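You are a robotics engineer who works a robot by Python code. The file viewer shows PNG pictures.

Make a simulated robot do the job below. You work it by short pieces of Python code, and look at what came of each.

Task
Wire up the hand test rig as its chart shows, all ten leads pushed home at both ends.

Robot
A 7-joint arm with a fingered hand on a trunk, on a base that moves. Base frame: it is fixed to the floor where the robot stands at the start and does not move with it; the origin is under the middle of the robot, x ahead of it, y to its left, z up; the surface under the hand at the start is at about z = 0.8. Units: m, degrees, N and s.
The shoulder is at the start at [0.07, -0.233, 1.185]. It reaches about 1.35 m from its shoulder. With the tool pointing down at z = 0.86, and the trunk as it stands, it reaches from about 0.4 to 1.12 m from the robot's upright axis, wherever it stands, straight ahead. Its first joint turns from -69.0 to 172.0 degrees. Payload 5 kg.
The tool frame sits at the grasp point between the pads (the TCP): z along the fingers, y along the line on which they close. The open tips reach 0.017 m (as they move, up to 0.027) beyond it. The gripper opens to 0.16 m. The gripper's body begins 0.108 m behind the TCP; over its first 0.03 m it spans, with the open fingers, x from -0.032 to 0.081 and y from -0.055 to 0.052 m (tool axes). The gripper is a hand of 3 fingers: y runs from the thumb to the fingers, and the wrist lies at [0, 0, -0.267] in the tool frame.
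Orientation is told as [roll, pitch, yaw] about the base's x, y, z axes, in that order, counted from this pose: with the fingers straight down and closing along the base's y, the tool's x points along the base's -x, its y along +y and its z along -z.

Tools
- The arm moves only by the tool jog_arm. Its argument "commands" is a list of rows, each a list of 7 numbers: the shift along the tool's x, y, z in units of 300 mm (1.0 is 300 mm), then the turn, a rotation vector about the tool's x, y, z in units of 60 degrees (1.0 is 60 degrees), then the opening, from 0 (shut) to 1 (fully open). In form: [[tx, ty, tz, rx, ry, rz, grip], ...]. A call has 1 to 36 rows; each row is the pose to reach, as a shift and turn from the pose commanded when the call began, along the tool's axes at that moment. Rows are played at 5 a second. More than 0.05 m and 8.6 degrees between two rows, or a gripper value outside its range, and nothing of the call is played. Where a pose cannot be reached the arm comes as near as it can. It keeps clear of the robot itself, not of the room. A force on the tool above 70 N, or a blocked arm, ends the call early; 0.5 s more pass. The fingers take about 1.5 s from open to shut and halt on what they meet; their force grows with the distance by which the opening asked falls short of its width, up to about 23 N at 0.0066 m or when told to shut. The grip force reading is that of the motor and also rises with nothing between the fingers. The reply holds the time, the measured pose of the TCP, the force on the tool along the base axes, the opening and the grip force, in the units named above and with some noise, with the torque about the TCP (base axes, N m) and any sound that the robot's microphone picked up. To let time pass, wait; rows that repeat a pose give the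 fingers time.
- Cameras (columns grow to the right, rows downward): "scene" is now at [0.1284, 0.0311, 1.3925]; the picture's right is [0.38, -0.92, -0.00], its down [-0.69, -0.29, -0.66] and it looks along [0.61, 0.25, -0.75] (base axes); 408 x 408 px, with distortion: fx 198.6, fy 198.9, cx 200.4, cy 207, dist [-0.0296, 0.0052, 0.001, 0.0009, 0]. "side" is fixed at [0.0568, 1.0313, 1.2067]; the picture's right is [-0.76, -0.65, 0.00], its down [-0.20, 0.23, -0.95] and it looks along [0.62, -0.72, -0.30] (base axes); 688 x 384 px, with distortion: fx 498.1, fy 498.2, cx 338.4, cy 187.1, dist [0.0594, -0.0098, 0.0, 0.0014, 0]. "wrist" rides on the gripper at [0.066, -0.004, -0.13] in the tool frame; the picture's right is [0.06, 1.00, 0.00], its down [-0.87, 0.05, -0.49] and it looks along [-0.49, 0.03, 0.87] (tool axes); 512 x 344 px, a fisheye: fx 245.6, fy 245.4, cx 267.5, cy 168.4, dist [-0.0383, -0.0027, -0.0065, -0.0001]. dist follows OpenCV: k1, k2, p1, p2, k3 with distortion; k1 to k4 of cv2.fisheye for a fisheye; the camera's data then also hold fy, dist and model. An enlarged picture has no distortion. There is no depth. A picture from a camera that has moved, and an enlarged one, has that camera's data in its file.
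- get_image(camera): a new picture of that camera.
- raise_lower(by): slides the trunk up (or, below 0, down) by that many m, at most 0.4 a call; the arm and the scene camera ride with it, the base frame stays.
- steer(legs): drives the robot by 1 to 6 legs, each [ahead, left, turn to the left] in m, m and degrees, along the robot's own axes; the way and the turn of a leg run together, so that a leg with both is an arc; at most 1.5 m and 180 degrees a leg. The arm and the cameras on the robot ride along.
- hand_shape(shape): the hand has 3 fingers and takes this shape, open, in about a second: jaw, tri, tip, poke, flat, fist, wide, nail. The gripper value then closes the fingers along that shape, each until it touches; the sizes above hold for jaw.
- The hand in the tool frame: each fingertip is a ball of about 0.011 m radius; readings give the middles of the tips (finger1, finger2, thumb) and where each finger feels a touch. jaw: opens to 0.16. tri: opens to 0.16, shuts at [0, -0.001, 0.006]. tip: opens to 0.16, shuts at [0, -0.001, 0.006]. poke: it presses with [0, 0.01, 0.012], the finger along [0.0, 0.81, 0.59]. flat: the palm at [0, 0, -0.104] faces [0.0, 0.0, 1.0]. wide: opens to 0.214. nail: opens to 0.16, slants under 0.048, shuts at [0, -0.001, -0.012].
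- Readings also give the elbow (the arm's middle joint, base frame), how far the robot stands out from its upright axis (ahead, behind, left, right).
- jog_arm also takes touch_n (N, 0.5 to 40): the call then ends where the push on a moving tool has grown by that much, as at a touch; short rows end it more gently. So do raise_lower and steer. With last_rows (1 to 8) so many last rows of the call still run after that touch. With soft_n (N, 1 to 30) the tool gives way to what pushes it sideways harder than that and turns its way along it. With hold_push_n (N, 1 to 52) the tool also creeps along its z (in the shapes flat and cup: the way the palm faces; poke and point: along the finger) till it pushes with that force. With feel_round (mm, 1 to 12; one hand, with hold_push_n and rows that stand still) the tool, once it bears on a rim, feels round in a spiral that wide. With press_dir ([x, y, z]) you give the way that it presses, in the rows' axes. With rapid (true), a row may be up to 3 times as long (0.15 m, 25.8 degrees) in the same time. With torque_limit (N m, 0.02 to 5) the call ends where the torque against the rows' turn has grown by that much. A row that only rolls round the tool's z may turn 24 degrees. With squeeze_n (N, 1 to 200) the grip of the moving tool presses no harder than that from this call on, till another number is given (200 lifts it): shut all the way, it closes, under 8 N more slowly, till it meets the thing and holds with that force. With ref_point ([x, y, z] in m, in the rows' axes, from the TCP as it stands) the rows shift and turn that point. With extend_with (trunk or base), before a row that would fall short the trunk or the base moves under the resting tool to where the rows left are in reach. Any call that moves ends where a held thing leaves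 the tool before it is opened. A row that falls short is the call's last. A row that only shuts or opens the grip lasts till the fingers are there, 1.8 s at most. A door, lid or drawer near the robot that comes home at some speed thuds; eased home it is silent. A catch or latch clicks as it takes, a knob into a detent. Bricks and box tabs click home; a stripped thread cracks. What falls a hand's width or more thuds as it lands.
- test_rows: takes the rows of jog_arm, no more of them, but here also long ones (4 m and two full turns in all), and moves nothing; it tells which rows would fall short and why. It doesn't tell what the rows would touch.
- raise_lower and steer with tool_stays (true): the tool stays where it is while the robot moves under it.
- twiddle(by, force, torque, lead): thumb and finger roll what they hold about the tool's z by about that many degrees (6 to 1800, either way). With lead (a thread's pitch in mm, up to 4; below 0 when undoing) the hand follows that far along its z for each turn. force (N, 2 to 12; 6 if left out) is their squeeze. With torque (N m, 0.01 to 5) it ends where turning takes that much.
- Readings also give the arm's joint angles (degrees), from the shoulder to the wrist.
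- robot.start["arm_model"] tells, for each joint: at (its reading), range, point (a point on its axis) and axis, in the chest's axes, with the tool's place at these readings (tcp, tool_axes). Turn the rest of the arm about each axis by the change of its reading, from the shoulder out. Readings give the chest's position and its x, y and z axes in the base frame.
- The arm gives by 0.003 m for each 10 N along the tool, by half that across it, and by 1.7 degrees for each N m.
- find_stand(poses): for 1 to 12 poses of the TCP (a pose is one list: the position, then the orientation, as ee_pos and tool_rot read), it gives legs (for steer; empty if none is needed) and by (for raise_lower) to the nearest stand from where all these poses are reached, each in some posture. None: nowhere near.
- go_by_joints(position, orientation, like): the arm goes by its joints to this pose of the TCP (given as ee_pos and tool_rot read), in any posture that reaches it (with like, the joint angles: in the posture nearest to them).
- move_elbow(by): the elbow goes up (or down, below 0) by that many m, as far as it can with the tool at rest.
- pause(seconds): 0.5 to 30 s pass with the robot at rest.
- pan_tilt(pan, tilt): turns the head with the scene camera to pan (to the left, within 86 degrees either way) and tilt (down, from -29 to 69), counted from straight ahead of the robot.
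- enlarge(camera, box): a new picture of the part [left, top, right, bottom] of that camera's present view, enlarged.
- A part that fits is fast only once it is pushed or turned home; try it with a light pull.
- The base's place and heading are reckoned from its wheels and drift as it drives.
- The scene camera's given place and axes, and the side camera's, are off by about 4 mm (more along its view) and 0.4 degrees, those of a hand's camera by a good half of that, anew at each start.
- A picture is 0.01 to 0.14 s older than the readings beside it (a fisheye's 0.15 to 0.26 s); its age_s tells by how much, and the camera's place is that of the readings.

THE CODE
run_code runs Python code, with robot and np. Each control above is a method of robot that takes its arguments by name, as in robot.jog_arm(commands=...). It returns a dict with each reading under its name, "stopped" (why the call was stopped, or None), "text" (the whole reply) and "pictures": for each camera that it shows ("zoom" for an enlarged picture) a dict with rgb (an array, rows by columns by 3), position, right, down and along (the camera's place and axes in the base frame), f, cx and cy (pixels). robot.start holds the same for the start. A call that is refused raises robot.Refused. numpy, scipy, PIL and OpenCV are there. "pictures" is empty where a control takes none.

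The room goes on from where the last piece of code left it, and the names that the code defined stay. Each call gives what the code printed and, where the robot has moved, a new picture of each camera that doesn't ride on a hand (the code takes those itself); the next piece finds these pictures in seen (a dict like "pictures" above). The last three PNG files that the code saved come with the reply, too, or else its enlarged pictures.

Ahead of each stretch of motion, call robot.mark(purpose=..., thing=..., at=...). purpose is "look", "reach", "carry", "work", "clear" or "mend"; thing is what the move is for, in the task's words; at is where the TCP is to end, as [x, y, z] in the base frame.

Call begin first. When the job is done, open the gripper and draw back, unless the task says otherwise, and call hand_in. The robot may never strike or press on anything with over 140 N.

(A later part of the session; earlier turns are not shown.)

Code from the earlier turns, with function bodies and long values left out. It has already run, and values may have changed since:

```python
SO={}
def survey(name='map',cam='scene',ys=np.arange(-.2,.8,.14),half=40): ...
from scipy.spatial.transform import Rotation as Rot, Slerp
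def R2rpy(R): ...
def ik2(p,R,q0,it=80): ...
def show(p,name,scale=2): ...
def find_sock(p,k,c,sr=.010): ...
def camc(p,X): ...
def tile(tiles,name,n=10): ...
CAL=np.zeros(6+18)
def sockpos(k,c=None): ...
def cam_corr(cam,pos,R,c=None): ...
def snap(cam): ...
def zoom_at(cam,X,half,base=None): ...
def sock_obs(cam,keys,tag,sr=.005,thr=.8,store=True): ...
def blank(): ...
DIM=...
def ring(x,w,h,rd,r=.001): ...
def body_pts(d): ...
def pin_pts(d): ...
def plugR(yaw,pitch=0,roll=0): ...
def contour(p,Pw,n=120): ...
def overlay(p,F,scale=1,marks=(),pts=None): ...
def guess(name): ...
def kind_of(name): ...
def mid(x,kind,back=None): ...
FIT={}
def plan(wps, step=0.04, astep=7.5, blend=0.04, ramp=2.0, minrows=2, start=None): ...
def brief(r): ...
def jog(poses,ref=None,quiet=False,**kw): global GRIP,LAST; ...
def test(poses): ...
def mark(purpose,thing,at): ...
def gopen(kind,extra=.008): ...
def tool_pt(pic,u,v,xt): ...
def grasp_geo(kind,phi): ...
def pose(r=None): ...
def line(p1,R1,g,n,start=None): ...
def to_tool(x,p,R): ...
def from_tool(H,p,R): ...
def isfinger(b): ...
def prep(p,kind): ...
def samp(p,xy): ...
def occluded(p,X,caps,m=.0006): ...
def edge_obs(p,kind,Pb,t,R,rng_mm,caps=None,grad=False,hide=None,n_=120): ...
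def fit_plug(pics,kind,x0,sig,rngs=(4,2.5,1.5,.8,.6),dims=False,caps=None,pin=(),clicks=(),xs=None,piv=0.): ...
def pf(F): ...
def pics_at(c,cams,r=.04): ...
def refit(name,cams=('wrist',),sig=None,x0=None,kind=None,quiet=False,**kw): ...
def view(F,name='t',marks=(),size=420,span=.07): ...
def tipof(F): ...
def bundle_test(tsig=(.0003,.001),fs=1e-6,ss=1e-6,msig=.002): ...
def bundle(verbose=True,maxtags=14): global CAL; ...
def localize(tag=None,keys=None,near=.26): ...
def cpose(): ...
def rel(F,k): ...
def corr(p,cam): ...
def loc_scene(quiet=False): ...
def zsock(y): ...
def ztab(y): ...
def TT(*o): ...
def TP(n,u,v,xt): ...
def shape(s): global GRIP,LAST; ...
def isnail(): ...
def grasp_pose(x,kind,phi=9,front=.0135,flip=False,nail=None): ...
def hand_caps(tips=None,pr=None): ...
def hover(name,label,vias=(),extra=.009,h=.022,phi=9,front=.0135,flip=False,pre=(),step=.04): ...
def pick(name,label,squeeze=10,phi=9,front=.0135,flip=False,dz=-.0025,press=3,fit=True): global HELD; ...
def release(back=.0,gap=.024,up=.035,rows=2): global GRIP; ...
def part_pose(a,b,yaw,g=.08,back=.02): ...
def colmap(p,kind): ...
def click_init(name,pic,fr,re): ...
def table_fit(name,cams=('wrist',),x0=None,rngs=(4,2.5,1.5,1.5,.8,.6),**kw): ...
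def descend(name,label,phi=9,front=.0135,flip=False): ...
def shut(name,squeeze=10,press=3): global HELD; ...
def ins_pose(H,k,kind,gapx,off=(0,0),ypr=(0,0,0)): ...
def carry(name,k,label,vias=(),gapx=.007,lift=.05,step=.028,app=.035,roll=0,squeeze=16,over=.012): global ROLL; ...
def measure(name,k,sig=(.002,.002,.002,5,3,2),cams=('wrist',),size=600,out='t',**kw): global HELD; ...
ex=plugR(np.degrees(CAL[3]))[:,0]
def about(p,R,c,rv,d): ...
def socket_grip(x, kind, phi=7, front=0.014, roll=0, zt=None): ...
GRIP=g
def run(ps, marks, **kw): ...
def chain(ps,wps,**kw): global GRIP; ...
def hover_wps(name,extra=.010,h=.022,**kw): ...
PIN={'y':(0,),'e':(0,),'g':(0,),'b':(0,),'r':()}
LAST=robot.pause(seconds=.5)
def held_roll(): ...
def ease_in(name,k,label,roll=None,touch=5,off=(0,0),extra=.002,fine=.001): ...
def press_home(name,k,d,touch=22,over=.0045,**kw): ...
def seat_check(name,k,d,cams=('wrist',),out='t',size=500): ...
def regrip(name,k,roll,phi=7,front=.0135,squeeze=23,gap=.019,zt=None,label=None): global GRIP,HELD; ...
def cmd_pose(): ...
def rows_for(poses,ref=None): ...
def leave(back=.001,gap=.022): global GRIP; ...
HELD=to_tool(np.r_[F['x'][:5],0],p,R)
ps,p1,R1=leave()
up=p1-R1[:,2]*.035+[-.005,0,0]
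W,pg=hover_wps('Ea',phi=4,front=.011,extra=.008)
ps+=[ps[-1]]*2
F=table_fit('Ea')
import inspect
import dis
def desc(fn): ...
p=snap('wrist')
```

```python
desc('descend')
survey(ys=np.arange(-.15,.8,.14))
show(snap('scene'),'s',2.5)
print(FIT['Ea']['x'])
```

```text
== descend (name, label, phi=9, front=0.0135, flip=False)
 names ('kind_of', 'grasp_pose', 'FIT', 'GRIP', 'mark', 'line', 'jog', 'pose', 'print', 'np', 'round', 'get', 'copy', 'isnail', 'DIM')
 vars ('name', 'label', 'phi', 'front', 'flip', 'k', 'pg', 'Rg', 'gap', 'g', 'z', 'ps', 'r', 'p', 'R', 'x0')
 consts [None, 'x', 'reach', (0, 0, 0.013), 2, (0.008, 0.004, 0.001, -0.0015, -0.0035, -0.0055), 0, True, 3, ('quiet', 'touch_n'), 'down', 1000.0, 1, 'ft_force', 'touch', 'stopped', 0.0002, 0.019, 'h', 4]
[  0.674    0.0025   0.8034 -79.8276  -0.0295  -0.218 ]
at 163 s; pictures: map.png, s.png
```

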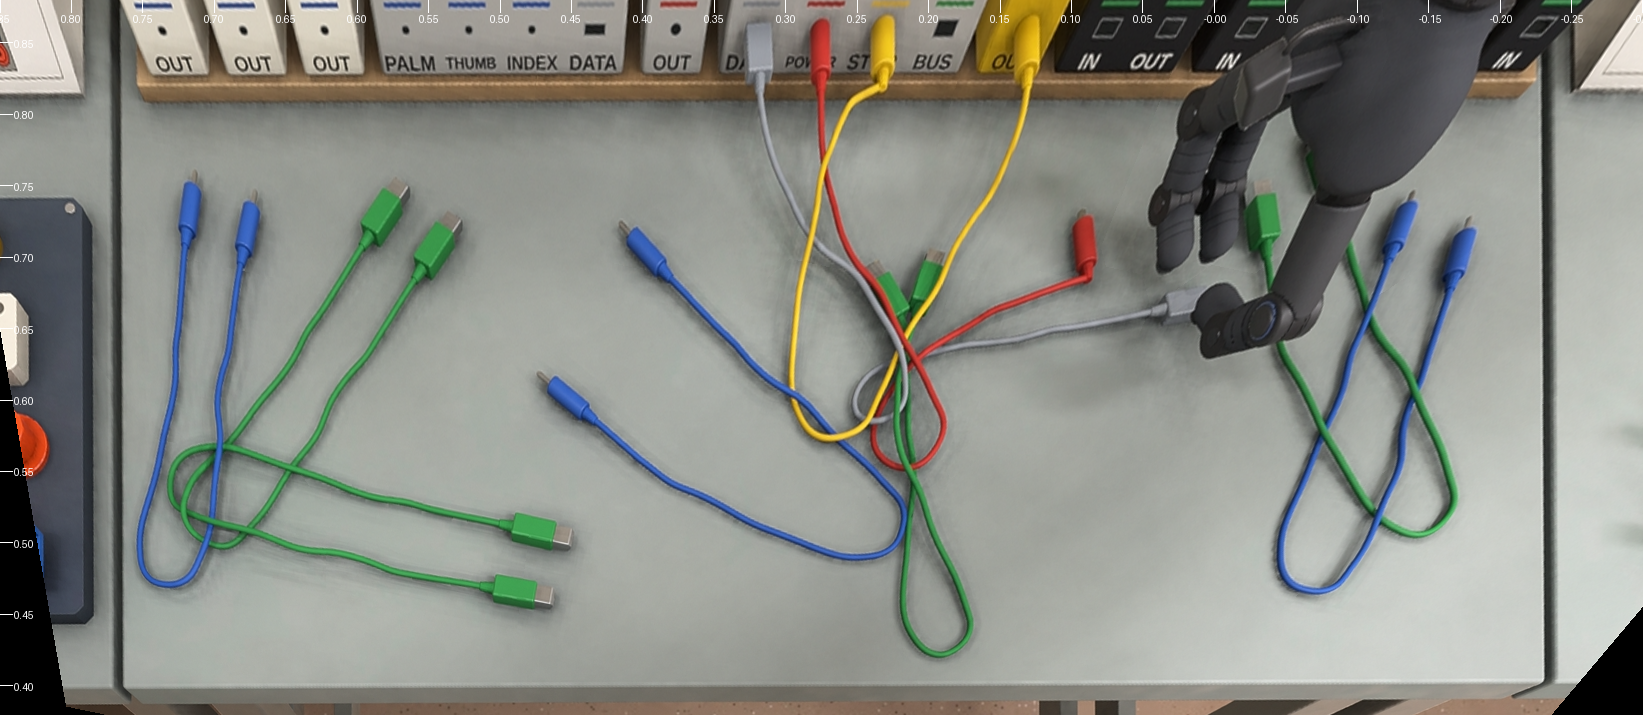

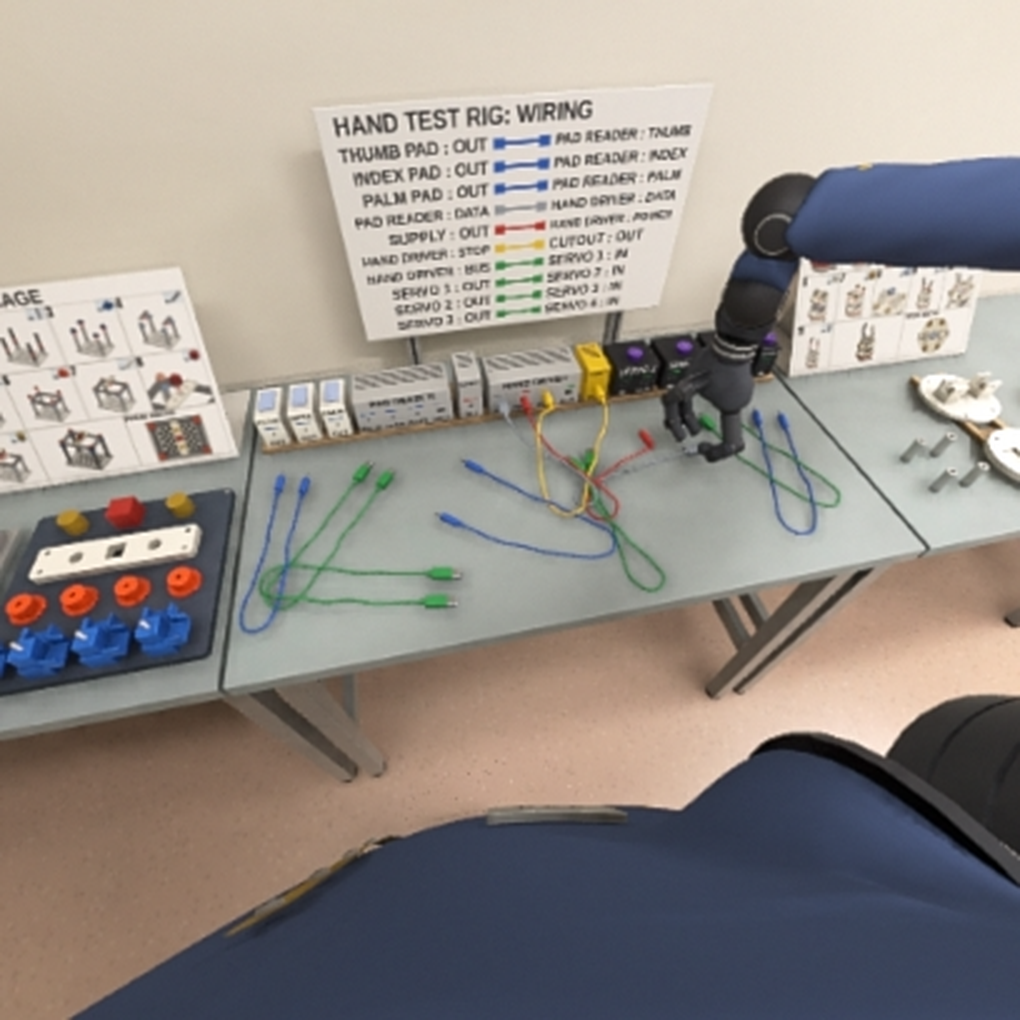

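```python
x0=descend('Ea','grey lead, second plug',phi=4,front=.011)
localize()
F=table_fit('Ea',x0=x0)
view(F,'t',size=600)
p,R=pose(); print(to_tool(F['x'],p,R)[0]*1000, R2rpy(R))
```

```text
down [ 1.   3.6 -0.1] [-0.1, 0.1, 0.9] None True
loc ['S2O'] [-0.5 -1.2 -0.5] [-0.02  0.05 -0.07] res 0.03
Ea x [0.6736 0.0027 0.8035] ypr [-79.7  -0.1  -0. ] sd [0.05 0.1  0.14 0.13 0.1  0.19] n [(0, 0, 111)] rms 0.45 dims [29.7 16.9 10. ] pl 8.4
[-26.483   -2.8023  -5.6184] [  0.1936  -0.0423 -75.986 ]
at 165 s; pictures: scene, side, t.png
```

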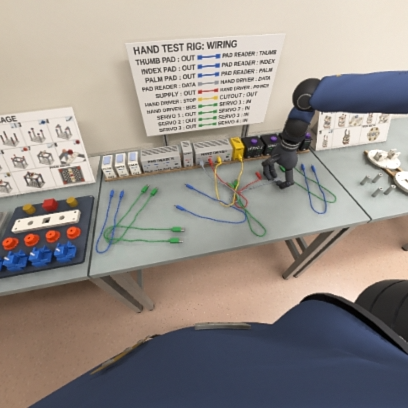

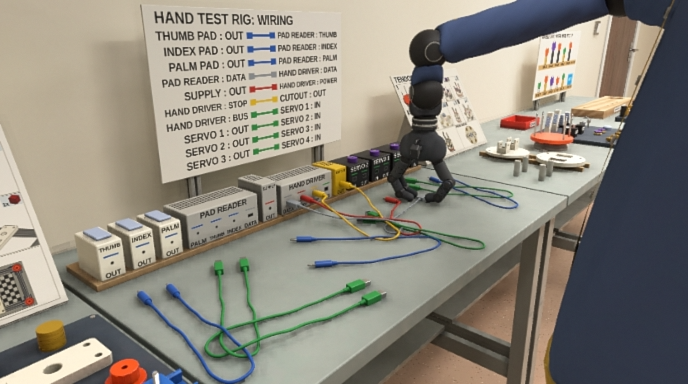

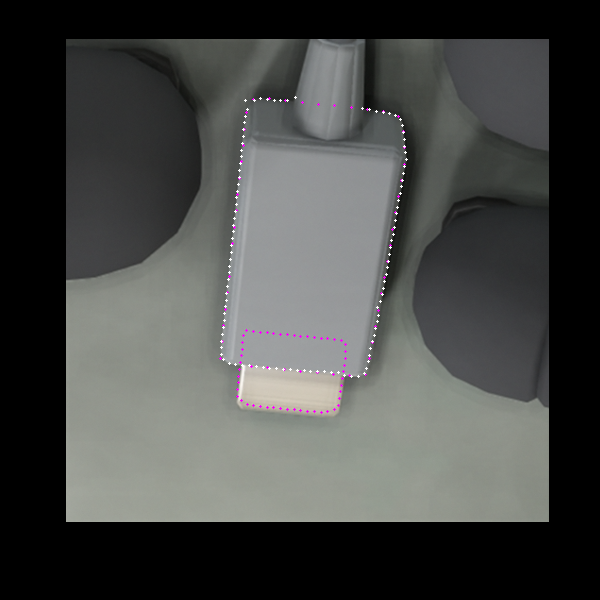

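```python
r=shut('Ea',squeeze=8)
print(LAST['text'] if isinstance(LAST,dict) and 'text' in LAST else LAST)
view(FIT['Ea'],'t',size=600)
```

```text
ee_pos: [0.6695, 0.03, 0.7979] | tool_rot: [0.2, -0.1, -75.9] | ft_force: [-0.6, -0.1, 1.6] | mean force: [-0.06, 0.21, 2.93] | torque: [0.01, 0.04, 0.03] | finger_gap: 0.0095 | grasp_force: 8.3 | fingertips: [[0.0149, 0.0094, -0.0115], [-0.0152, 0.0178, -0.0116], [0.0005, -0.0202, -0.013]] | touch: [[0.0119, 0.0021, -0.007], [-0.0152, 0.0098, -0.0081], [-0.0005, -0.0133, -0.0082]] | joint angles: [109.9, 62.7, -123.1, 111.3, -72.6, 2.3, 122.6] | joints allow a turn about the tool's z of: [50.0, -290.0]
Ea x [0.6743 0.0014 0.8034] ypr [-75.9   2.7   0.7] sd [0.07 0.19 0.24 0.17 0.44 0.6 ] n [(0, 0, 79), (0, 1, 29)] rms 0.29 dims [29.7 16.9 10. ] pl 8.4
in tool [-27.0005  -3.5332  -4.7969] yaw 0.0
time_s: 165.9
ee_pos: [0.6695, 0.03, 0.7979]
tool_rot: [0.2, -0.1, -75.9]
ft_force: [-0.6, -0.1, 1.6]
mean force: [-0.06, 0.21, 2.93]
torque: [0.01, 0.04, 0.03]
finger_gap: 0.0095
grasp_force: 8.3
shape: nail
fingertips: [[0.0149, 0.0094, -0.0115], [-0.0152, 0.0178, -0.0116], [0.0005, -0.0202, -0.013]]
touch: [[0.0119, 0.0021, -0.007], [-0.0152, 0.0098, -0.0081], [-0.0005, -0.0133, -0.0082]]
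joint angles: [109.9, 62.7, -123.1, 111.3, -72.6, 2.3, 122.6]
elbow: [0.3498, -0.2246, 1.2909]
joints allow a turn about the tool's z of: [50.0, -290.0]
trunk travel left (down, up): [-0.602, 0.338]
robot x, y, heading: [-0.0003, 0.4932, 0.0]
stands out: [0.75, 0.28, 0.28, 0.821]
chest position: [0.0072, 0.4857, 1.2111]
chest axes: [[1.0, 0.004, -0.0036], [-0.004, 1.0, 0.0053], [0.0036, -0.0052, 1.0]]
head pan, tilt: [-11.9, 52.0]
at 166 s; pictures: scene, side, t.png
```

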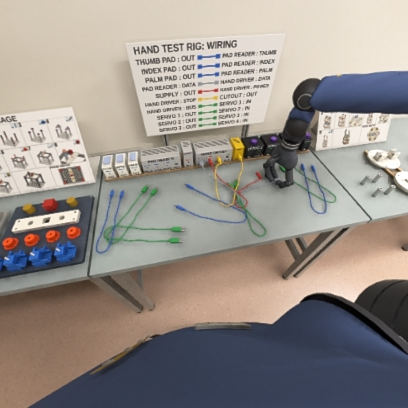

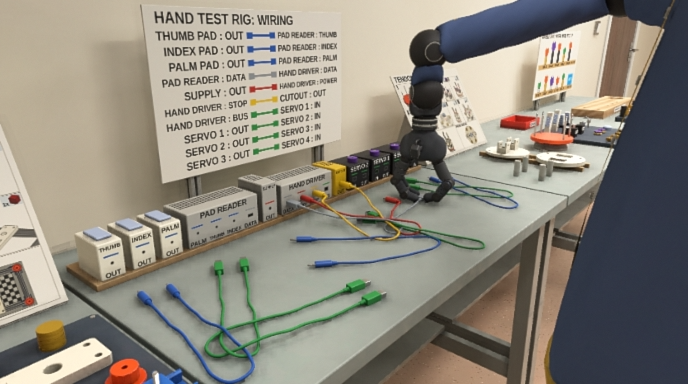

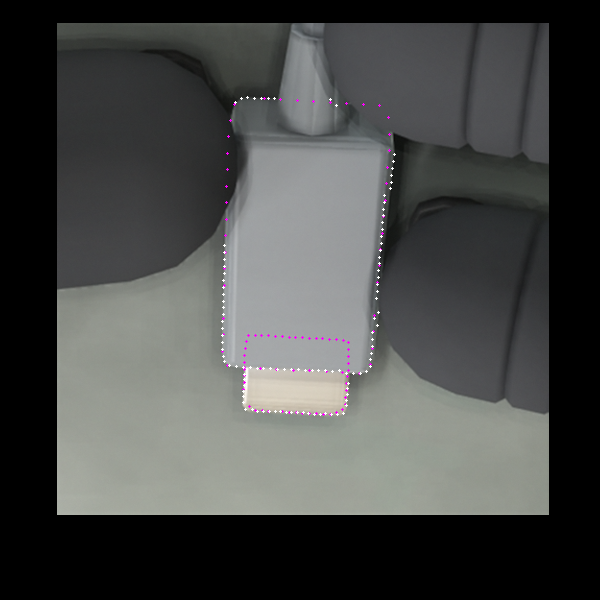

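```python
r=carry('Ea','R_DATA','grey lead, second plug to PAD READER DATA',vias=[(0.655,0.12,0.90),(0.68,0.25,0.915),(0.73,0.385,0.88)],squeeze=8)
F=measure('Ea','R_DATA',sig=(.002,.002,.002,5,4,15),cams=('wrist','side'))
```

```text
ee_pos: [0.7815, 0.4412, 0.8375] | tool_rot: [-0.2, 2.6, 0.1] | ft_force: [-0.1, -0.9, -0.8] | mean force: [-0.21, -0.83, 0.01] | torque: [0.01, -0.02, 0.01] | finger_gap: 0.0083 | grasp_force: 8.1 | fingertips: [[0.0148, 0.0088, -0.0122], [-0.0145, 0.0161, -0.0127], [0.0008, -0.0176, -0.0132]] | touch: [[0.0108, 0.0018, -0.0052], [-0.0146, 0.0072, -0.0106], [-0.0022, -0.0087, -0.0099]] | joint angles: [107.5, 20.4, -118.2, 96.6, -67.5, 16.0, 74.9] | joints allow a turn about the tool's z of: [100.0, -260.0]
loc ['IX', 'PA', 'R_DATA', 'D_BUS'] [-0.8 -0.1 -0.1] [0.03 0.04 0.1 ] res 0.13
Ea x [0.8095 0.4374 0.8409] ypr [-0.8  6.4 -5.6] sd [0.27 0.04 0.36 0.19 0.63 0.62] n [(0, 0, 61), (0, 1, 28)] rms 0.37 dims [29.7 16.8 10. ] pl 8.4
tip-R_DATA [-6.64  2.08  2.79] mm, ypr [-1.1  6.4 -5.6] in tool [-27.8242  -3.5492  -5.8729]
at 171 s; pictures: scene, side, t.png
```

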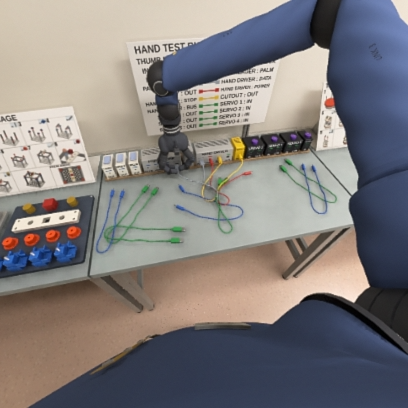

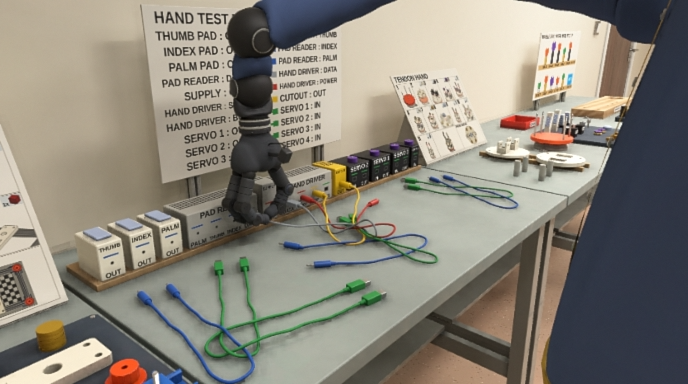

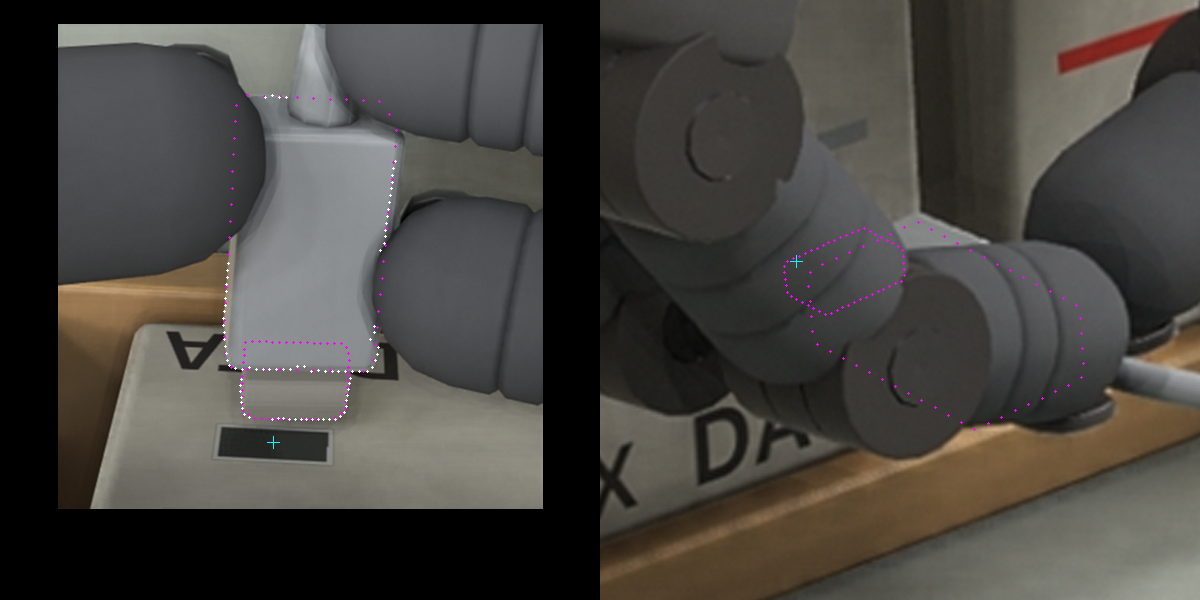

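```python
def ddis(fn):
    out=[]
    for i in dis.get_instructions(globals()[fn]):
        if i.opname in('RESUME','PUSH_NULL','PRECALL','COPY_FREE_VARS','MAKE_CELL','CACHE'): continue
        a=i.argrepr if i.argrepr else (str(i.arg) if i.arg is not None else '')
        a=a.replace('NULL + ','').replace('NULL|self + ','').replace(' + NULL','')
        if len(a)>30: a=a[:30]
        o=i.opname
        s={'LOAD_FAST':'','LOAD_GLOBAL':'','LOAD_CONST':'','LOAD_DEREF':'','STORE_FAST':'=>','STORE_DEREF':'=>','LOAD_ATTR':'.','LOAD_METHOD':'.','BINARY_OP':'op','BINARY_SUBSCR':'[]'}.get(o,o.lower()+':')
        out.append(s+a)
    print(fn,':',' '.join(out))
ddis('ease_in'); ddis('ins_pose'); ddis('press_home'); ddis('regrip'); ddis('line')
```

```text
ease_in : kind_of name call:1 =>kind DIM kind [] 'pl' [] =>pl roll pop_jump_if_not_none:to L2 DIM kind [] 'rd' [] to_bool: pop_jump_if_false:to L1 held_roll call:0 jump_forward:to L3 0 jump_forward:to L3 roll =>roll k kind off roll build_tuple:4 <code object <lambda> at 0x7f5 make_function: set_function_attribute:closure =>P mark 'work' load_fast_load_fast:label, P pl call:1 0 [] call:3 pop_top: pose call:0 unpack_sequence:2 store_fast_store_fast:p, R from_tool HELD load_fast_load_fast:p, R call:3 None 3 binary_slice: SO k [] op- ex op@ pl op+ =>g0 -0.0015 0 fine 2 fine op* 3 fine op* 0.0005 op+ build_list:5 =>gs gs -1 [] load_fast_load_fast:pl, extra op+ compare_op:bool(<) pop_jump_if_false:to L7 gs .append|self min gs -1 [] pl 0.02 compare_op:bool(<) pop_jump_if_false:to L5 0.002 jump_forward:to L6 0.004 op+ load_fast_load_fast:pl, extra op+ 1e-06 op+ call:2 call:1 pop_top: gs -1 [] load_fast_load_fast:pl, extra op+ compare_op:bool(<) pop_jump_if_false:to L7 jump_backward:to L4 g0 -0.0035 compare_op:bool(<) pop_jump_if_false:to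 L8 line build_list:0 P -0.003 call:1 None 2 binary_slice: list_extend:1 0 list_append:1 2 list_append:1 call_intrinsic_1:INTRINSIC_LIST_TO_TUPLE call_function_ex:0 jump_forward:to L9 build_list:0 gs get_iter: load_fast_and_clear:g swap:2 build_list:0 swap:2 get_iter: for_iter:to L12 store_fast_load_fast:g, g g0 compare_op:bool(>) pop_jump_if_true:to L11 jump_backward:to L10 P g call:1 list_append:2 jump_backward:to L10 end_for: pop_top: swap:2 =>g op+ =>ps jog load_fast_load_fast:ps, touch ('touch_n',) call_kw:2 =>r pose call:0 unpack_sequence:2 store_fast_store_fast:p, R from_tool HELD load_fast_load_fast:p, R call:3 None 3 binary_slice: SO k [] op- ex op@ pl op+ =>d print 'depth by pose %.1f of %.1f' d 1000.0 op* pl 1000.0 op* build_tuple:2 op% call:1 pop_top: r d build_tuple:2 return_value: swap:2 pop_top: swap:2 =>g reraise:0
ins_pose : plugR np .degrees|self CAL 3 [] call:1 ypr 0 [] op+ ypr 1 [] ypr 2 [] call:3 store_fast_load_fast:Rp, Rp H 1 [] .T op@ =>R SO k [] plugR np .degrees|self CAL 3 [] call:1 call:1 gapx unary_negative: off 0 [] off 1 [] build_list:3 op@ op+ store_fast_load_fast:tip, tip Rp None None build_slice:2 0 build_tuple:2 [] DIM kind [] 'pl' [] op* op- load_fast_load_fast:R, H 0 [] op@ op- R build_tuple:2 return_value:
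press_home : kind_of name call:1 =>kind DIM kind [] 'pl' [] =>pl pose call:0 unpack_sequence:2 store_fast_store_fast:p, R load_fast_load_fast:pl, d op- over op+ =>tot max 3 int np .ceil|self tot 0.002 op/ call:1 call:1 call:2 =>n jog range n call:1 get_iter: load_fast_and_clear:i swap:2 build_list:0 swap:2 get_iter: for_iter:to L2 store_fast_load_fast:i, p ex tot op* i 1 op+ op* n op/ op+ R 0 build_tuple:3 list_append:2 jump_backward:to L1 end_for: pop_top: swap:2 =>i p ex tot op* op+ R 0 build_tuple:3 build_list:1 op+ build_tuple:1 'touch_n' touch build_map:1 kw dict_merge:1 call_function_ex:1 =>r 'snap' r 'text' [] contains_op:0 =>ok ok to_bool: pop_jump_if_false:to L3 PLUGGED .add|self k call:1 pop_top: ok return_value: swap:2 pop_top: swap:2 =>i reraise:0
regrip : kind_of name call:1 =>kind pose call:0 unpack_sequence:2 store_fast_store_fast:p, R FIT name [] 'x' [] .copy|self call:0 store_fast_load_fast:xs, xs None 3 binary_slice: SO k [] op- ex op@ =>d SO k [] ex d op* op+ xs None 3 store_slice: np .degrees|self CAL 3 [] call:1 0 0 build_list:3 xs 3 None store_slice: socket_grip load_fast_load_fast:xs, kind load_fast_load_fast:phi, front load_fast_load_fast:roll, zt ('phi', 'front', 'roll', 'zt') call_kw:6 unpack_sequence:2 store_fast_store_fast:pg, Rg pg 2 copy:2 copy:2 [] 0.0007 op-= swap:3 swap:2 store_subscr: gap 0.16 op/ =>g mark 'mend' label copy:1 to_bool: pop_jump_if_true:to L1 pop_top: name pg call:3 pop_top: p ex 0.003 op* op- R g 0.7 op* build_tuple:3 p ex 0.004 op* op- R g build_tuple:3 build_list:2 =>pre g store_global:GRIP pre plan load_fast_load_fast:pg, Rg g build_tuple:3 build_list:1 pre -1 [] None 2 binary_slice: 0.004 5 1 ('start', 'step', 'astep', 'ra call_kw:5 op+ load_fast_load_fast:pg, Rg 0 build_tuple:3 build_list:1 3 op* op+ =>ps jog ps squeeze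 ('squeeze_n',) call_kw:2 =>r pose call:0 unpack_sequence:2 store_fast_store_fast:p, R to_tool load_fast_load_fast:xs, p R call:3 store_global:HELD d DIM kind [] 'pl' [] op+ return_value:
line : start pop_jump_if_not_none:to L1 pose call:0 jump_forward:to L2 start unpack_sequence:2 store_fast_store_fast:p0, Ra Slerp 0 1 build_list:2 Rot .from_matrix|self load_fast_load_fast:Ra, R1 build_list:2 call:1 call:2 =>sl np .arange|self 1 n 1 op+ call:2 n op/ get_iter: load_fast_and_clear:t swap:2 build_list:0 swap:2 get_iter: for_iter:to L4 store_fast_load_fast:t, p0 np .array|self p1 call:1 p0 op- t op* op+ sl t call:1 .as_matrix|self call:0 g build_tuple:3 list_append:2 jump_backward:to L3 end_for: pop_top: swap:2 =>t return_value: swap:2 pop_top: swap:2 =>t reraise:0
at 171 s; pictures: none, as the robot has not moved
```

```python
SRC={}
def define(src):
    import re
    exec(src,globals())
    for n in re.findall(r'^def (\w+)',src,flags=re.M): SRC[n]=src
define('''
def depth_now(name,k):
    p,R=pose(); return (from_tool(HELD,p,R)[:3]-SO[k])@ex+DIM[kind_of(name)]['pl']

def ease_in(name,k,label,roll=None,touch=5,off=(0,0),extra=.002,fine=.001,pitch=0,yaw=0,upto=None,**kw):
    kind=kind_of(name); pl=DIM[kind]['pl']
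    if roll is None: roll=held_roll() if DIM[kind]['rd'] else 0
    P=lambda g:(*ins_pose(HELD,k,kind,-g,off,(yaw,pitch,roll)),0)
    end=pl+extra if upto is None else upto
    mark('work',label,P(end)[0]); g0=depth_now(name,k)
    gs=[-.0015,0,fine,2*fine,3*fine+.0005]
    while gs[-1]<end: gs.append(min(gs[-1]+(.002 if pl<.02 else .004),end+1e-6))
    ps=(line(*P(-.003)[:2],0,2) if g0<-.0035 else [])+[P(g) for g in gs if g>g0]
    r=jog(ps,touch_n=touch,**kw); d=depth_now(name,k)
    print('depth by pose %.1f of %.1f'%(d*1e3,pl*1e3)); return r,d
''')
r,d=ease_in('Ea','R_DATA','grey lead into PAD READER DATA',pitch=2,touch=6)
seat_check('Ea','R_DATA',d,cams=('wrist',),size=600)
```

```text
ee_pos: [0.7942, 0.4374, 0.8374] | tool_rot: [5.6, 6.7, 2.4] | ft_force: [-1.2, -0.7, -0.7] | torque: [0.0, 0.0, 0.02] | finger_gap: 0.0076 | grasp_force: 8.4 | fingertips: [[0.0151, 0.0094, -0.0117], [-0.015, 0.0155, -0.012], [0.0008, -0.0176, -0.0132]] | touch: [[0.0092, 0.0043, -0.0033], [-0.0125, 0.0079, -0.0028], [0.0001, -0.0092, -0.0037]] | joint angles: [105.8, 22.5, -117.2, 92.5, -65.8, 21.7, 68.1] | joints allow a turn about the tool's z of: [110.0, -250.0] | stopped in row 11: the force on the tool changed by as much as was asked; the commanded pose now lies on the row's line, as far along as the tool got
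depth by pose 7.8 of 8.4
loc ['IX', 'PA', 'R_DATA', 'D_BUS'] [-0.2 -0.2 -0. ] [-0.07  0.01  0.06] res 0.09
Ea x [0.821  0.4366 0.8433] ypr [5.3 3.4 3.7] sd [0.26 0.15 0.3  0.57 2.43 1.46] n [(0, 0, 54)] rms 0.98 dims [29.7 16.8 10. ] pl 8.4
tip-R_DATA [4.81 2.13 4.7 ] mm, ypr [5.  3.4 3.7] in tool [-24.6     -1.4826 -10.3797]
at 174 s; pictures: scene, side, t.png
```

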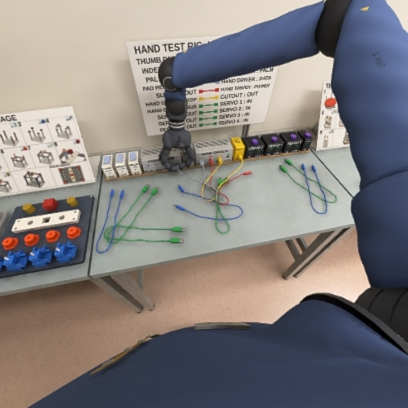

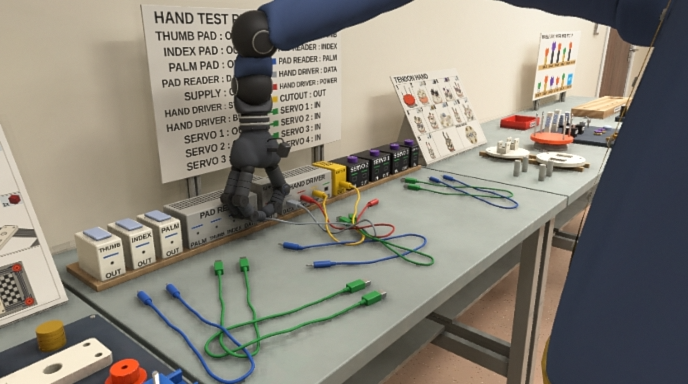

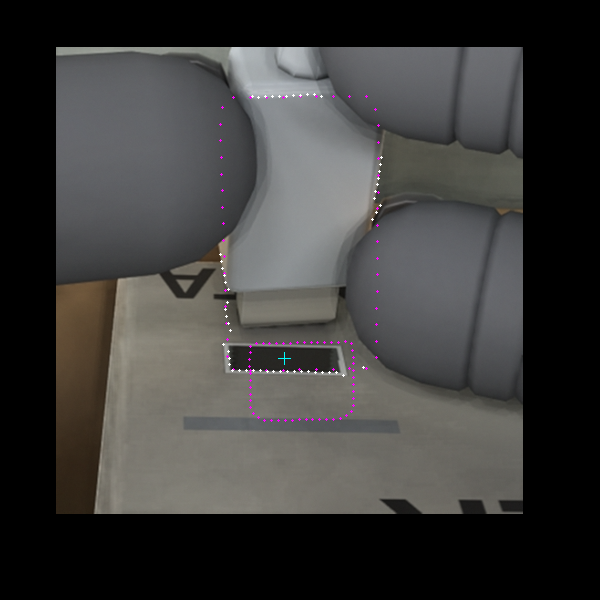

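```python
from PIL import Image
def montage(ps,name,size=600):
    ims=[Image.fromarray(np.asarray(p['rgb']).astype('uint8')).resize((size,int(size*np.shape(p['rgb'])[0]/np.shape(p['rgb'])[1])),Image.LANCZOS) for p in ps]
    W=sum(i.width for i in ims); H=max(i.height for i in ims); o=Image.new('RGB',(W,H)); x=0
    for i in ims: o.paste(i,(x,0)); x+=i.width
    o.save(name+'.png')
p,R=pose(); X=SO['R_DATA']-ex*.02
montage([zoom_at('wrist',X,50),zoom_at('side',X,28),zoom_at('scene',X,17)],'m')
x0=np.r_[SO['R_DATA']-ex*.009+[0,0,-.002],0,-6,0]
F=refit('Ea',x0=x0,sig=(.003,.003,.003,6,8,8),rngs=(4,2.5,1.5,1.5,.8,.6),pin=(0,)); print(rel(F,'R_DATA'), to_tool(F['x'],p,R)[0]*1e3)
view(F,'t',size=700,marks=[SO['R_DATA']])
print(LAST['text'])
```

```text
Ea x [0.815  0.4307 0.8427] ypr [ -9.6   1.  -23.6] sd [0.19 0.09 0.33 0.27 0.68 1.15] n [(0, 0, 57), (0, 1, 13)] rms 0.66 dims [29.7 16.8 10. ] pl 8.4
tip-R_DATA [-1.23 -5.96  3.76] mm, ypr [ -9.9   1.  -23.6] [-18.5148  -7.2625  -9.6227]
time_s: 174.0
ee_pos: [0.7942, 0.4374, 0.8374]
tool_rot: [5.6, 6.7, 2.4]
ft_force: [-1.2, -0.7, -0.7]
torque: [0.0, 0.0, 0.02]
finger_gap: 0.0076
grasp_force: 8.4
shape: nail
fingertips: [[0.0151, 0.0094, -0.0117], [-0.015, 0.0155, -0.012], [0.0008, -0.0176, -0.0132]]
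touch: [[0.0092, 0.0043, -0.0033], [-0.0125, 0.0079, -0.0028], [0.0001, -0.0092, -0.0037]]
joint angles: [105.8, 22.5, -117.2, 92.5, -65.8, 21.7, 68.1]
elbow: [0.589, 0.0782, 1.3412]
joints allow a turn about the tool's z of: [110.0, -250.0]
trunk travel left (down, up): [-0.601, 0.339]
robot x, y, heading: [-0.0003, 0.4932, 0.0]
stands out: [0.88, 0.28, 0.28, 0.516]
chest position: [0.0089, 0.488, 1.211]
chest axes: [[1.0, 0.004, -0.0052], [-0.004, 1.0, 0.0029], [0.0052, -0.0029, 1.0]]
head pan, tilt: [-11.9, 52.0]
stopped in row 11: the force on the tool changed by as much as was asked; the commanded pose now lies on the row's line, as far along as the tool got
at 174 s; pictures: m.png, t.png
```

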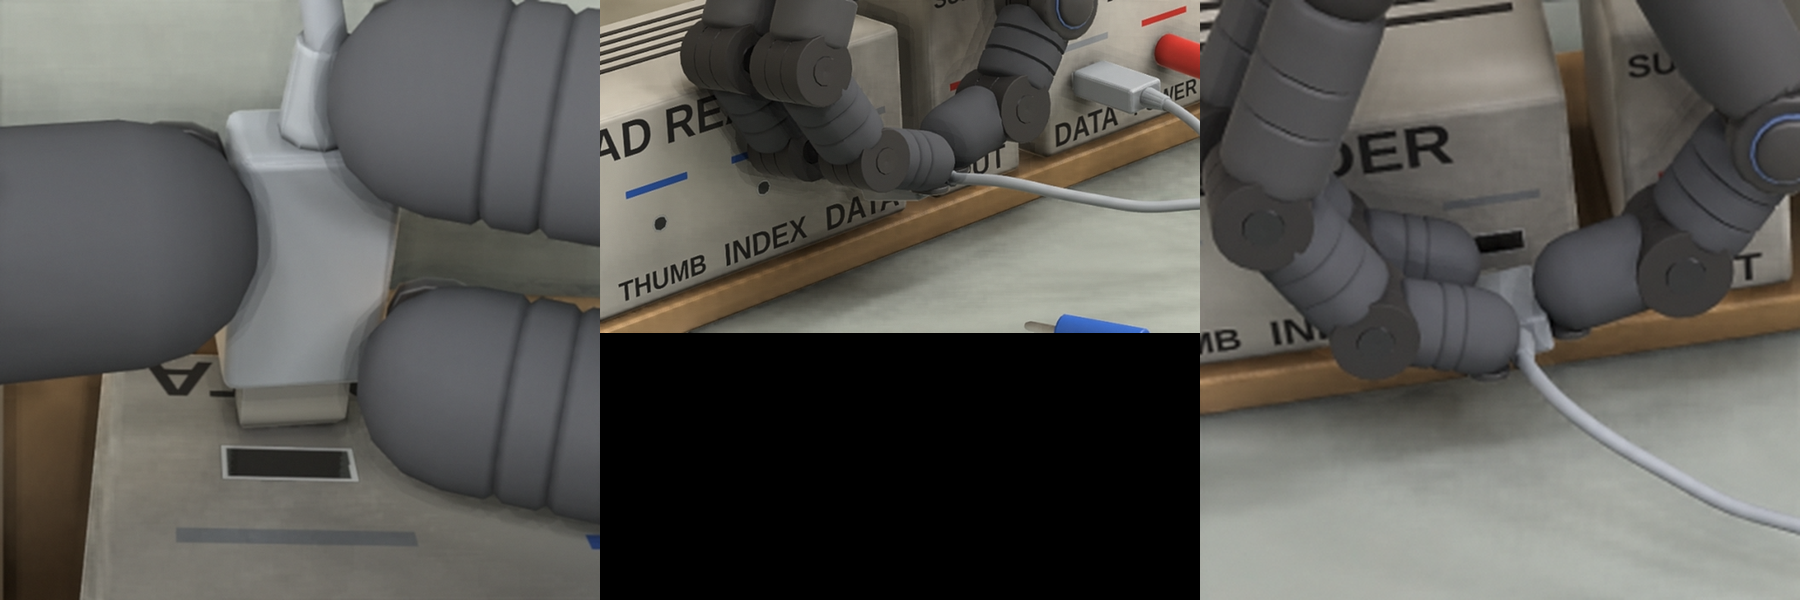

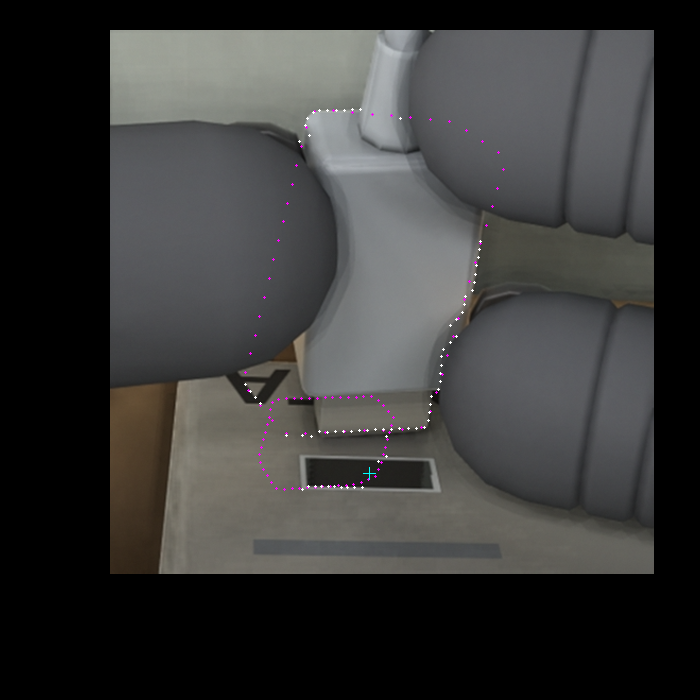

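```python
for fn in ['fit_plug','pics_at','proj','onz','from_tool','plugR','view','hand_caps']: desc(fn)
X=SO['R_DATA']-ex*.015
pw=zoom_at('wrist',X+[0,0,-.003],42); show(pw,'a',1000/np.shape(pw['rgb'])[1])
psc=zoom_at('scene',X,9); show(psc,'b',800/np.shape(psc['rgb'])[1])
psd=zoom_at('side',X,16); show(psd,'c',900/np.shape(psd['rgb'])[1])
print(np.shape(pw['rgb']),np.shape(psc['rgb']),np.shape(psd['rgb']))
```

```text
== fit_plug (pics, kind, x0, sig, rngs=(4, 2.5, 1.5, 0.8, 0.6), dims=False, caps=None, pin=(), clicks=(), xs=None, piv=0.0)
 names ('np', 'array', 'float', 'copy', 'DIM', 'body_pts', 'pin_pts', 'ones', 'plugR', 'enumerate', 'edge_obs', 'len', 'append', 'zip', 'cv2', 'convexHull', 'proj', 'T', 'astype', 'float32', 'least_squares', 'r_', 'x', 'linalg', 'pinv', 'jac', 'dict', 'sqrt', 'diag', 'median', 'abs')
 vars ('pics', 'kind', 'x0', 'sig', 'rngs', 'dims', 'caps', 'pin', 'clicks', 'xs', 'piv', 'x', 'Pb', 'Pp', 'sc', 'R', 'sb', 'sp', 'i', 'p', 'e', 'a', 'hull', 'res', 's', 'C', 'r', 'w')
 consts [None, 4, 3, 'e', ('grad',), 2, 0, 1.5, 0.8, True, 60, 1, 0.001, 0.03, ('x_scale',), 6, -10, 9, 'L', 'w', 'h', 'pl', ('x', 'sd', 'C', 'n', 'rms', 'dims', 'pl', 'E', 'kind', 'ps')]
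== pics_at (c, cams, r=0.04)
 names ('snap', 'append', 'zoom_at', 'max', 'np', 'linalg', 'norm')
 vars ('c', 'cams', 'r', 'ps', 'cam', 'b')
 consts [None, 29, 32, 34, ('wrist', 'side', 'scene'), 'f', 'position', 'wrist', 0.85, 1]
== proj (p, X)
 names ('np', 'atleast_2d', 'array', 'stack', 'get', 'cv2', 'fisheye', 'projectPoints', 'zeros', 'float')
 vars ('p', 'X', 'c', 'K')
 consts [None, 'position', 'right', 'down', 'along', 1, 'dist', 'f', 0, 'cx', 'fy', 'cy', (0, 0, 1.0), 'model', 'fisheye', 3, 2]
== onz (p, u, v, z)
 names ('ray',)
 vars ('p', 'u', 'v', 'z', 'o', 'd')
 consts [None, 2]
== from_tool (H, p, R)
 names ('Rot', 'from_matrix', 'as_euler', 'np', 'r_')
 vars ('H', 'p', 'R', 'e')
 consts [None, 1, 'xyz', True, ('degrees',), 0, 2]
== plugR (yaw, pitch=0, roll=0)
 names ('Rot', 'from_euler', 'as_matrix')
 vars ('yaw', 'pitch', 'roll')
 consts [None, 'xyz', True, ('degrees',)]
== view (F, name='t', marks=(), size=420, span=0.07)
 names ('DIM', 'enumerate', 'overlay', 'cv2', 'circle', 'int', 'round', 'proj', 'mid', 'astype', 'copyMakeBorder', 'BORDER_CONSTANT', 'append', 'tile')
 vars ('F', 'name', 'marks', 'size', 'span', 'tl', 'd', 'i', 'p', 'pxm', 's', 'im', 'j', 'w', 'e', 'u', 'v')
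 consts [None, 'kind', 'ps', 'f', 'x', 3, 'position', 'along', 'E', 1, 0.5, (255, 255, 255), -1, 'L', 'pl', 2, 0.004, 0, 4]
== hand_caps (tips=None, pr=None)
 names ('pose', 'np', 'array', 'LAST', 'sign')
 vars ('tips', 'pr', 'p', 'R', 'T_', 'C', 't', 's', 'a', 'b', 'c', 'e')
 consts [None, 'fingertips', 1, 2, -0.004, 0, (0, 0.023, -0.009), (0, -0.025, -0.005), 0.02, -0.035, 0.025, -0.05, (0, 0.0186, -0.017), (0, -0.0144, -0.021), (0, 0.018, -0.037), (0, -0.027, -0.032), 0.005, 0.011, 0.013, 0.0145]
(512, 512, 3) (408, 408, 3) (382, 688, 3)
at 174 s; pictures: a.png, b.png, c.png
```

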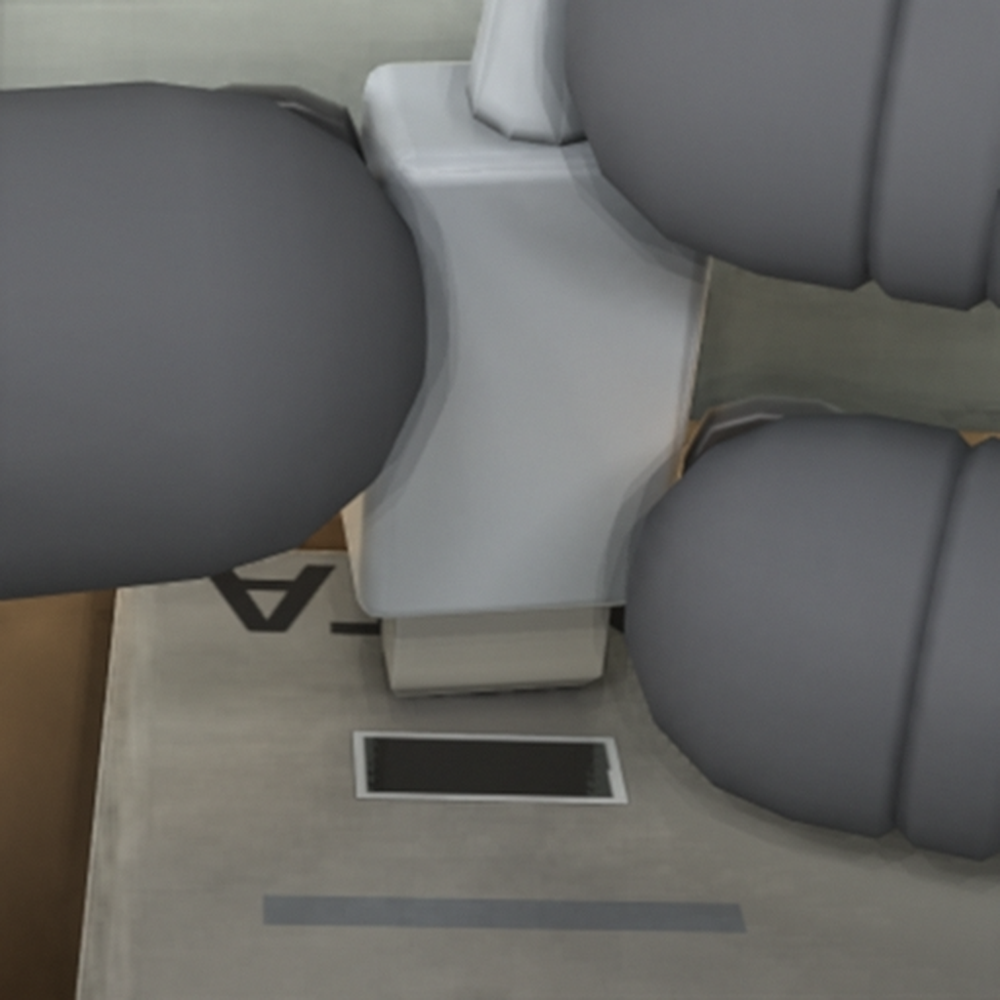

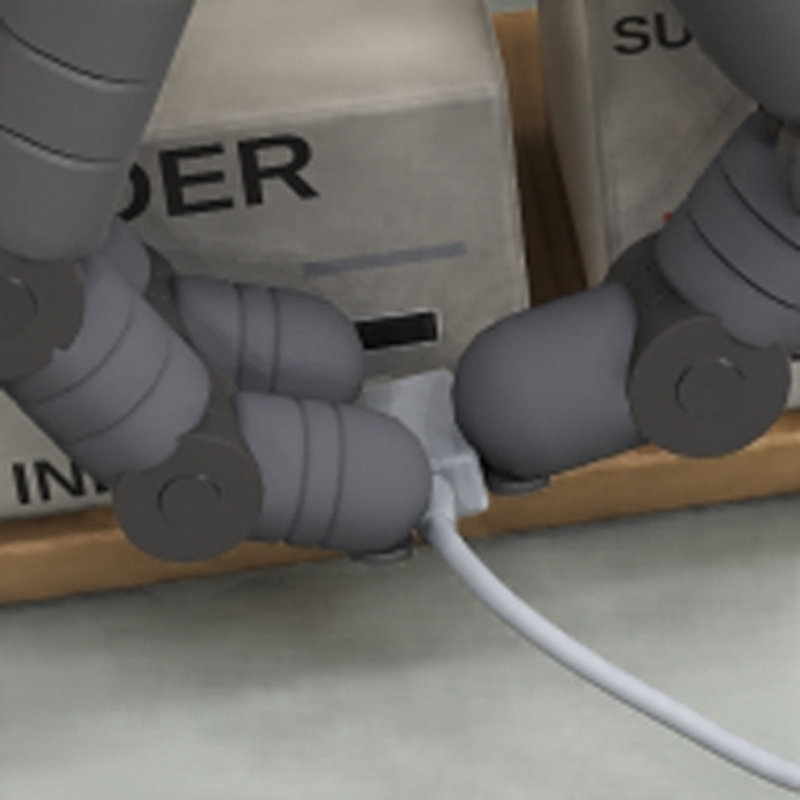

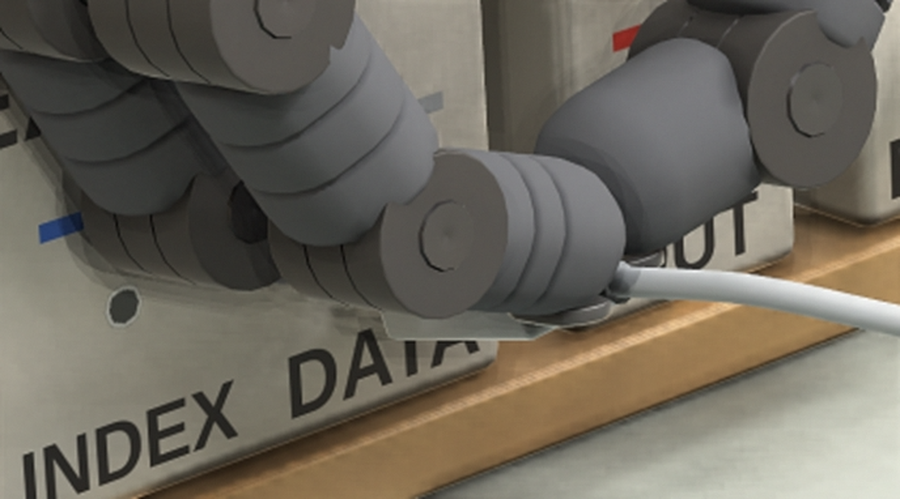

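```python
from scipy.optimize import least_squares
define('''
def hand_fit(kind,x0,lines,pts=(),sig=(.01,.01,.01,30,30,30)):
    # lines: (pic, A, B (model pts), [px...]); pts: (pic, A, px)
    def P(pic,x,A):
        Q=PICS[pic]; s=Q['scale']; return (proj(Q,x[:3]+plugR(*x[3:])@np.array(A,float))[0]+.5)*s-.5, Q['f']*s/np.linalg.norm(x[:3]-Q['position'])*1e-3
    def res(x):
        o=[]
        for pic,A,B,px in lines:
            (a,m),(b,_)=P(pic,x,A),P(pic,x,B); n=np.array([a[1]-b[1],b[0]-a[0]]); n/=np.linalg.norm(n)
            o+=[(np.array(q)-a)@n/m/(1 if pic=='a' else 3) for q in px]
        for pic,A,q in pts:
            a,m=P(pic,x,A); o+=list((np.array(q)-a)/m/(2 if pic=='a' else 4))
        return np.r_[np.array(o)/.15,(x-x0)/np.array(sig)]
    s=least_squares(res,x0,x_scale=[1e-3]*3+[1]*3); C=np.linalg.pinv(s.jac.T@s.jac)
    print(np.round(s.fun[:-6]*.15,2),'sd',np.sqrt(np.diag(C))*[1e3,1e3,1e3,1,1,1]); return s.x
''')
D=DIM['e']; L,w,h,pl,pw_,ph=D['L'],D['w']/2,D['h']/2,D['pl'],D['pw']/2,D['ph']/2; c=.0003
lines=[('a',(pl,-pw_,ph-c),(pl,pw_,ph-c),[(410,693),(590,683)]),
('a',(0,-w,h-c),(0,w,h-c),[(385,616),(610,605)]),
('a',(-L,-w,h-c),(-L,w,h-c),[(400,178),(560,168)]),
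('a',(-L,-w,-h+c),(-L,w,-h+c),[(390,63),(465,62)]),
('a',(0,w,h-c),(-L,w,h-c),[(712,262),(690,420)]),
('a',(0,-w,h),(0,-w,-h),[(340,512),(357,595)]),
('a',(pl,pw_,ph-c),(0,pw_,ph-c),[(609,615),(604,672)]),
('c',(0,w-c,-h+c),(-L,w-c,-h+c),[(400,338),(530,338)]),
('c',(0,w,-h),(0,w,h),[(382,312),(390,334)])]
pts=[('a',(-L,-w+c,-h+c),(368,68)),('a',(0,-w+c,h-c),(366,612)),('b',(0,-w,h),(450,370)),('b',(-L,-w,h),(472,455)),('b',(-L,-w,-h),(488,510))]
x=hand_fit('e',np.r_[SO['R_DATA']-ex*.009+[0,0,-.005],0,-15,0],lines,pts)
print(x, rel({'x':x,'kind':'e'},'R_DATA'), to_tool(x,*pose())[0]*1e3)
F=refit('Ea',x0=x,sig=(.0005,.0005,.0005,1,1.5,1.5),rngs=(.8,.6,.5),pin=(0,),cams=('wrist','side','scene')); print(rel(F,'R_DATA')); view(F,'t',size=600,marks=[SO['R_DATA']])
```

```text
[ 0.15  0.21 -0.29 -0.18  0.23 -0.05  0.05  0.1  -0.08 -0.08 -0.15  0.14  0.02  0.13 -0.24  0.14  0.29  0.33  0.12  0.15  0.05 -0.29  0.06  0.17 -0.21  0.31
 -0.15  0.04] sd [0.1311 0.0701 0.2329 0.2729 0.2767 0.711 ]
[  0.8155   0.4358   0.8315   2.4116 -16.4087  -4.3868] tip-R_DATA [-0.93  0.93 -9.99] mm, ypr [  2.1 -16.4  -4.4] [-20.558   -3.2587   1.8899]
Ea x [0.8154 0.4357 0.8322] ypr [  1.9 -15.3  -4.3] sd [0.07 0.05 0.11 0.2  0.21 0.54] n [(0, 0, 48), (0, 1, 24), (1, 0, 56), (2, 0, 48)] rms 0.43 dims [29.7 16.8 10. ] pl 8.4
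tip-R_DATA [-1.03  0.74 -9.08] mm, ypr [  1.6 -15.3  -4.3]
at 174 s; pictures: t.png
```

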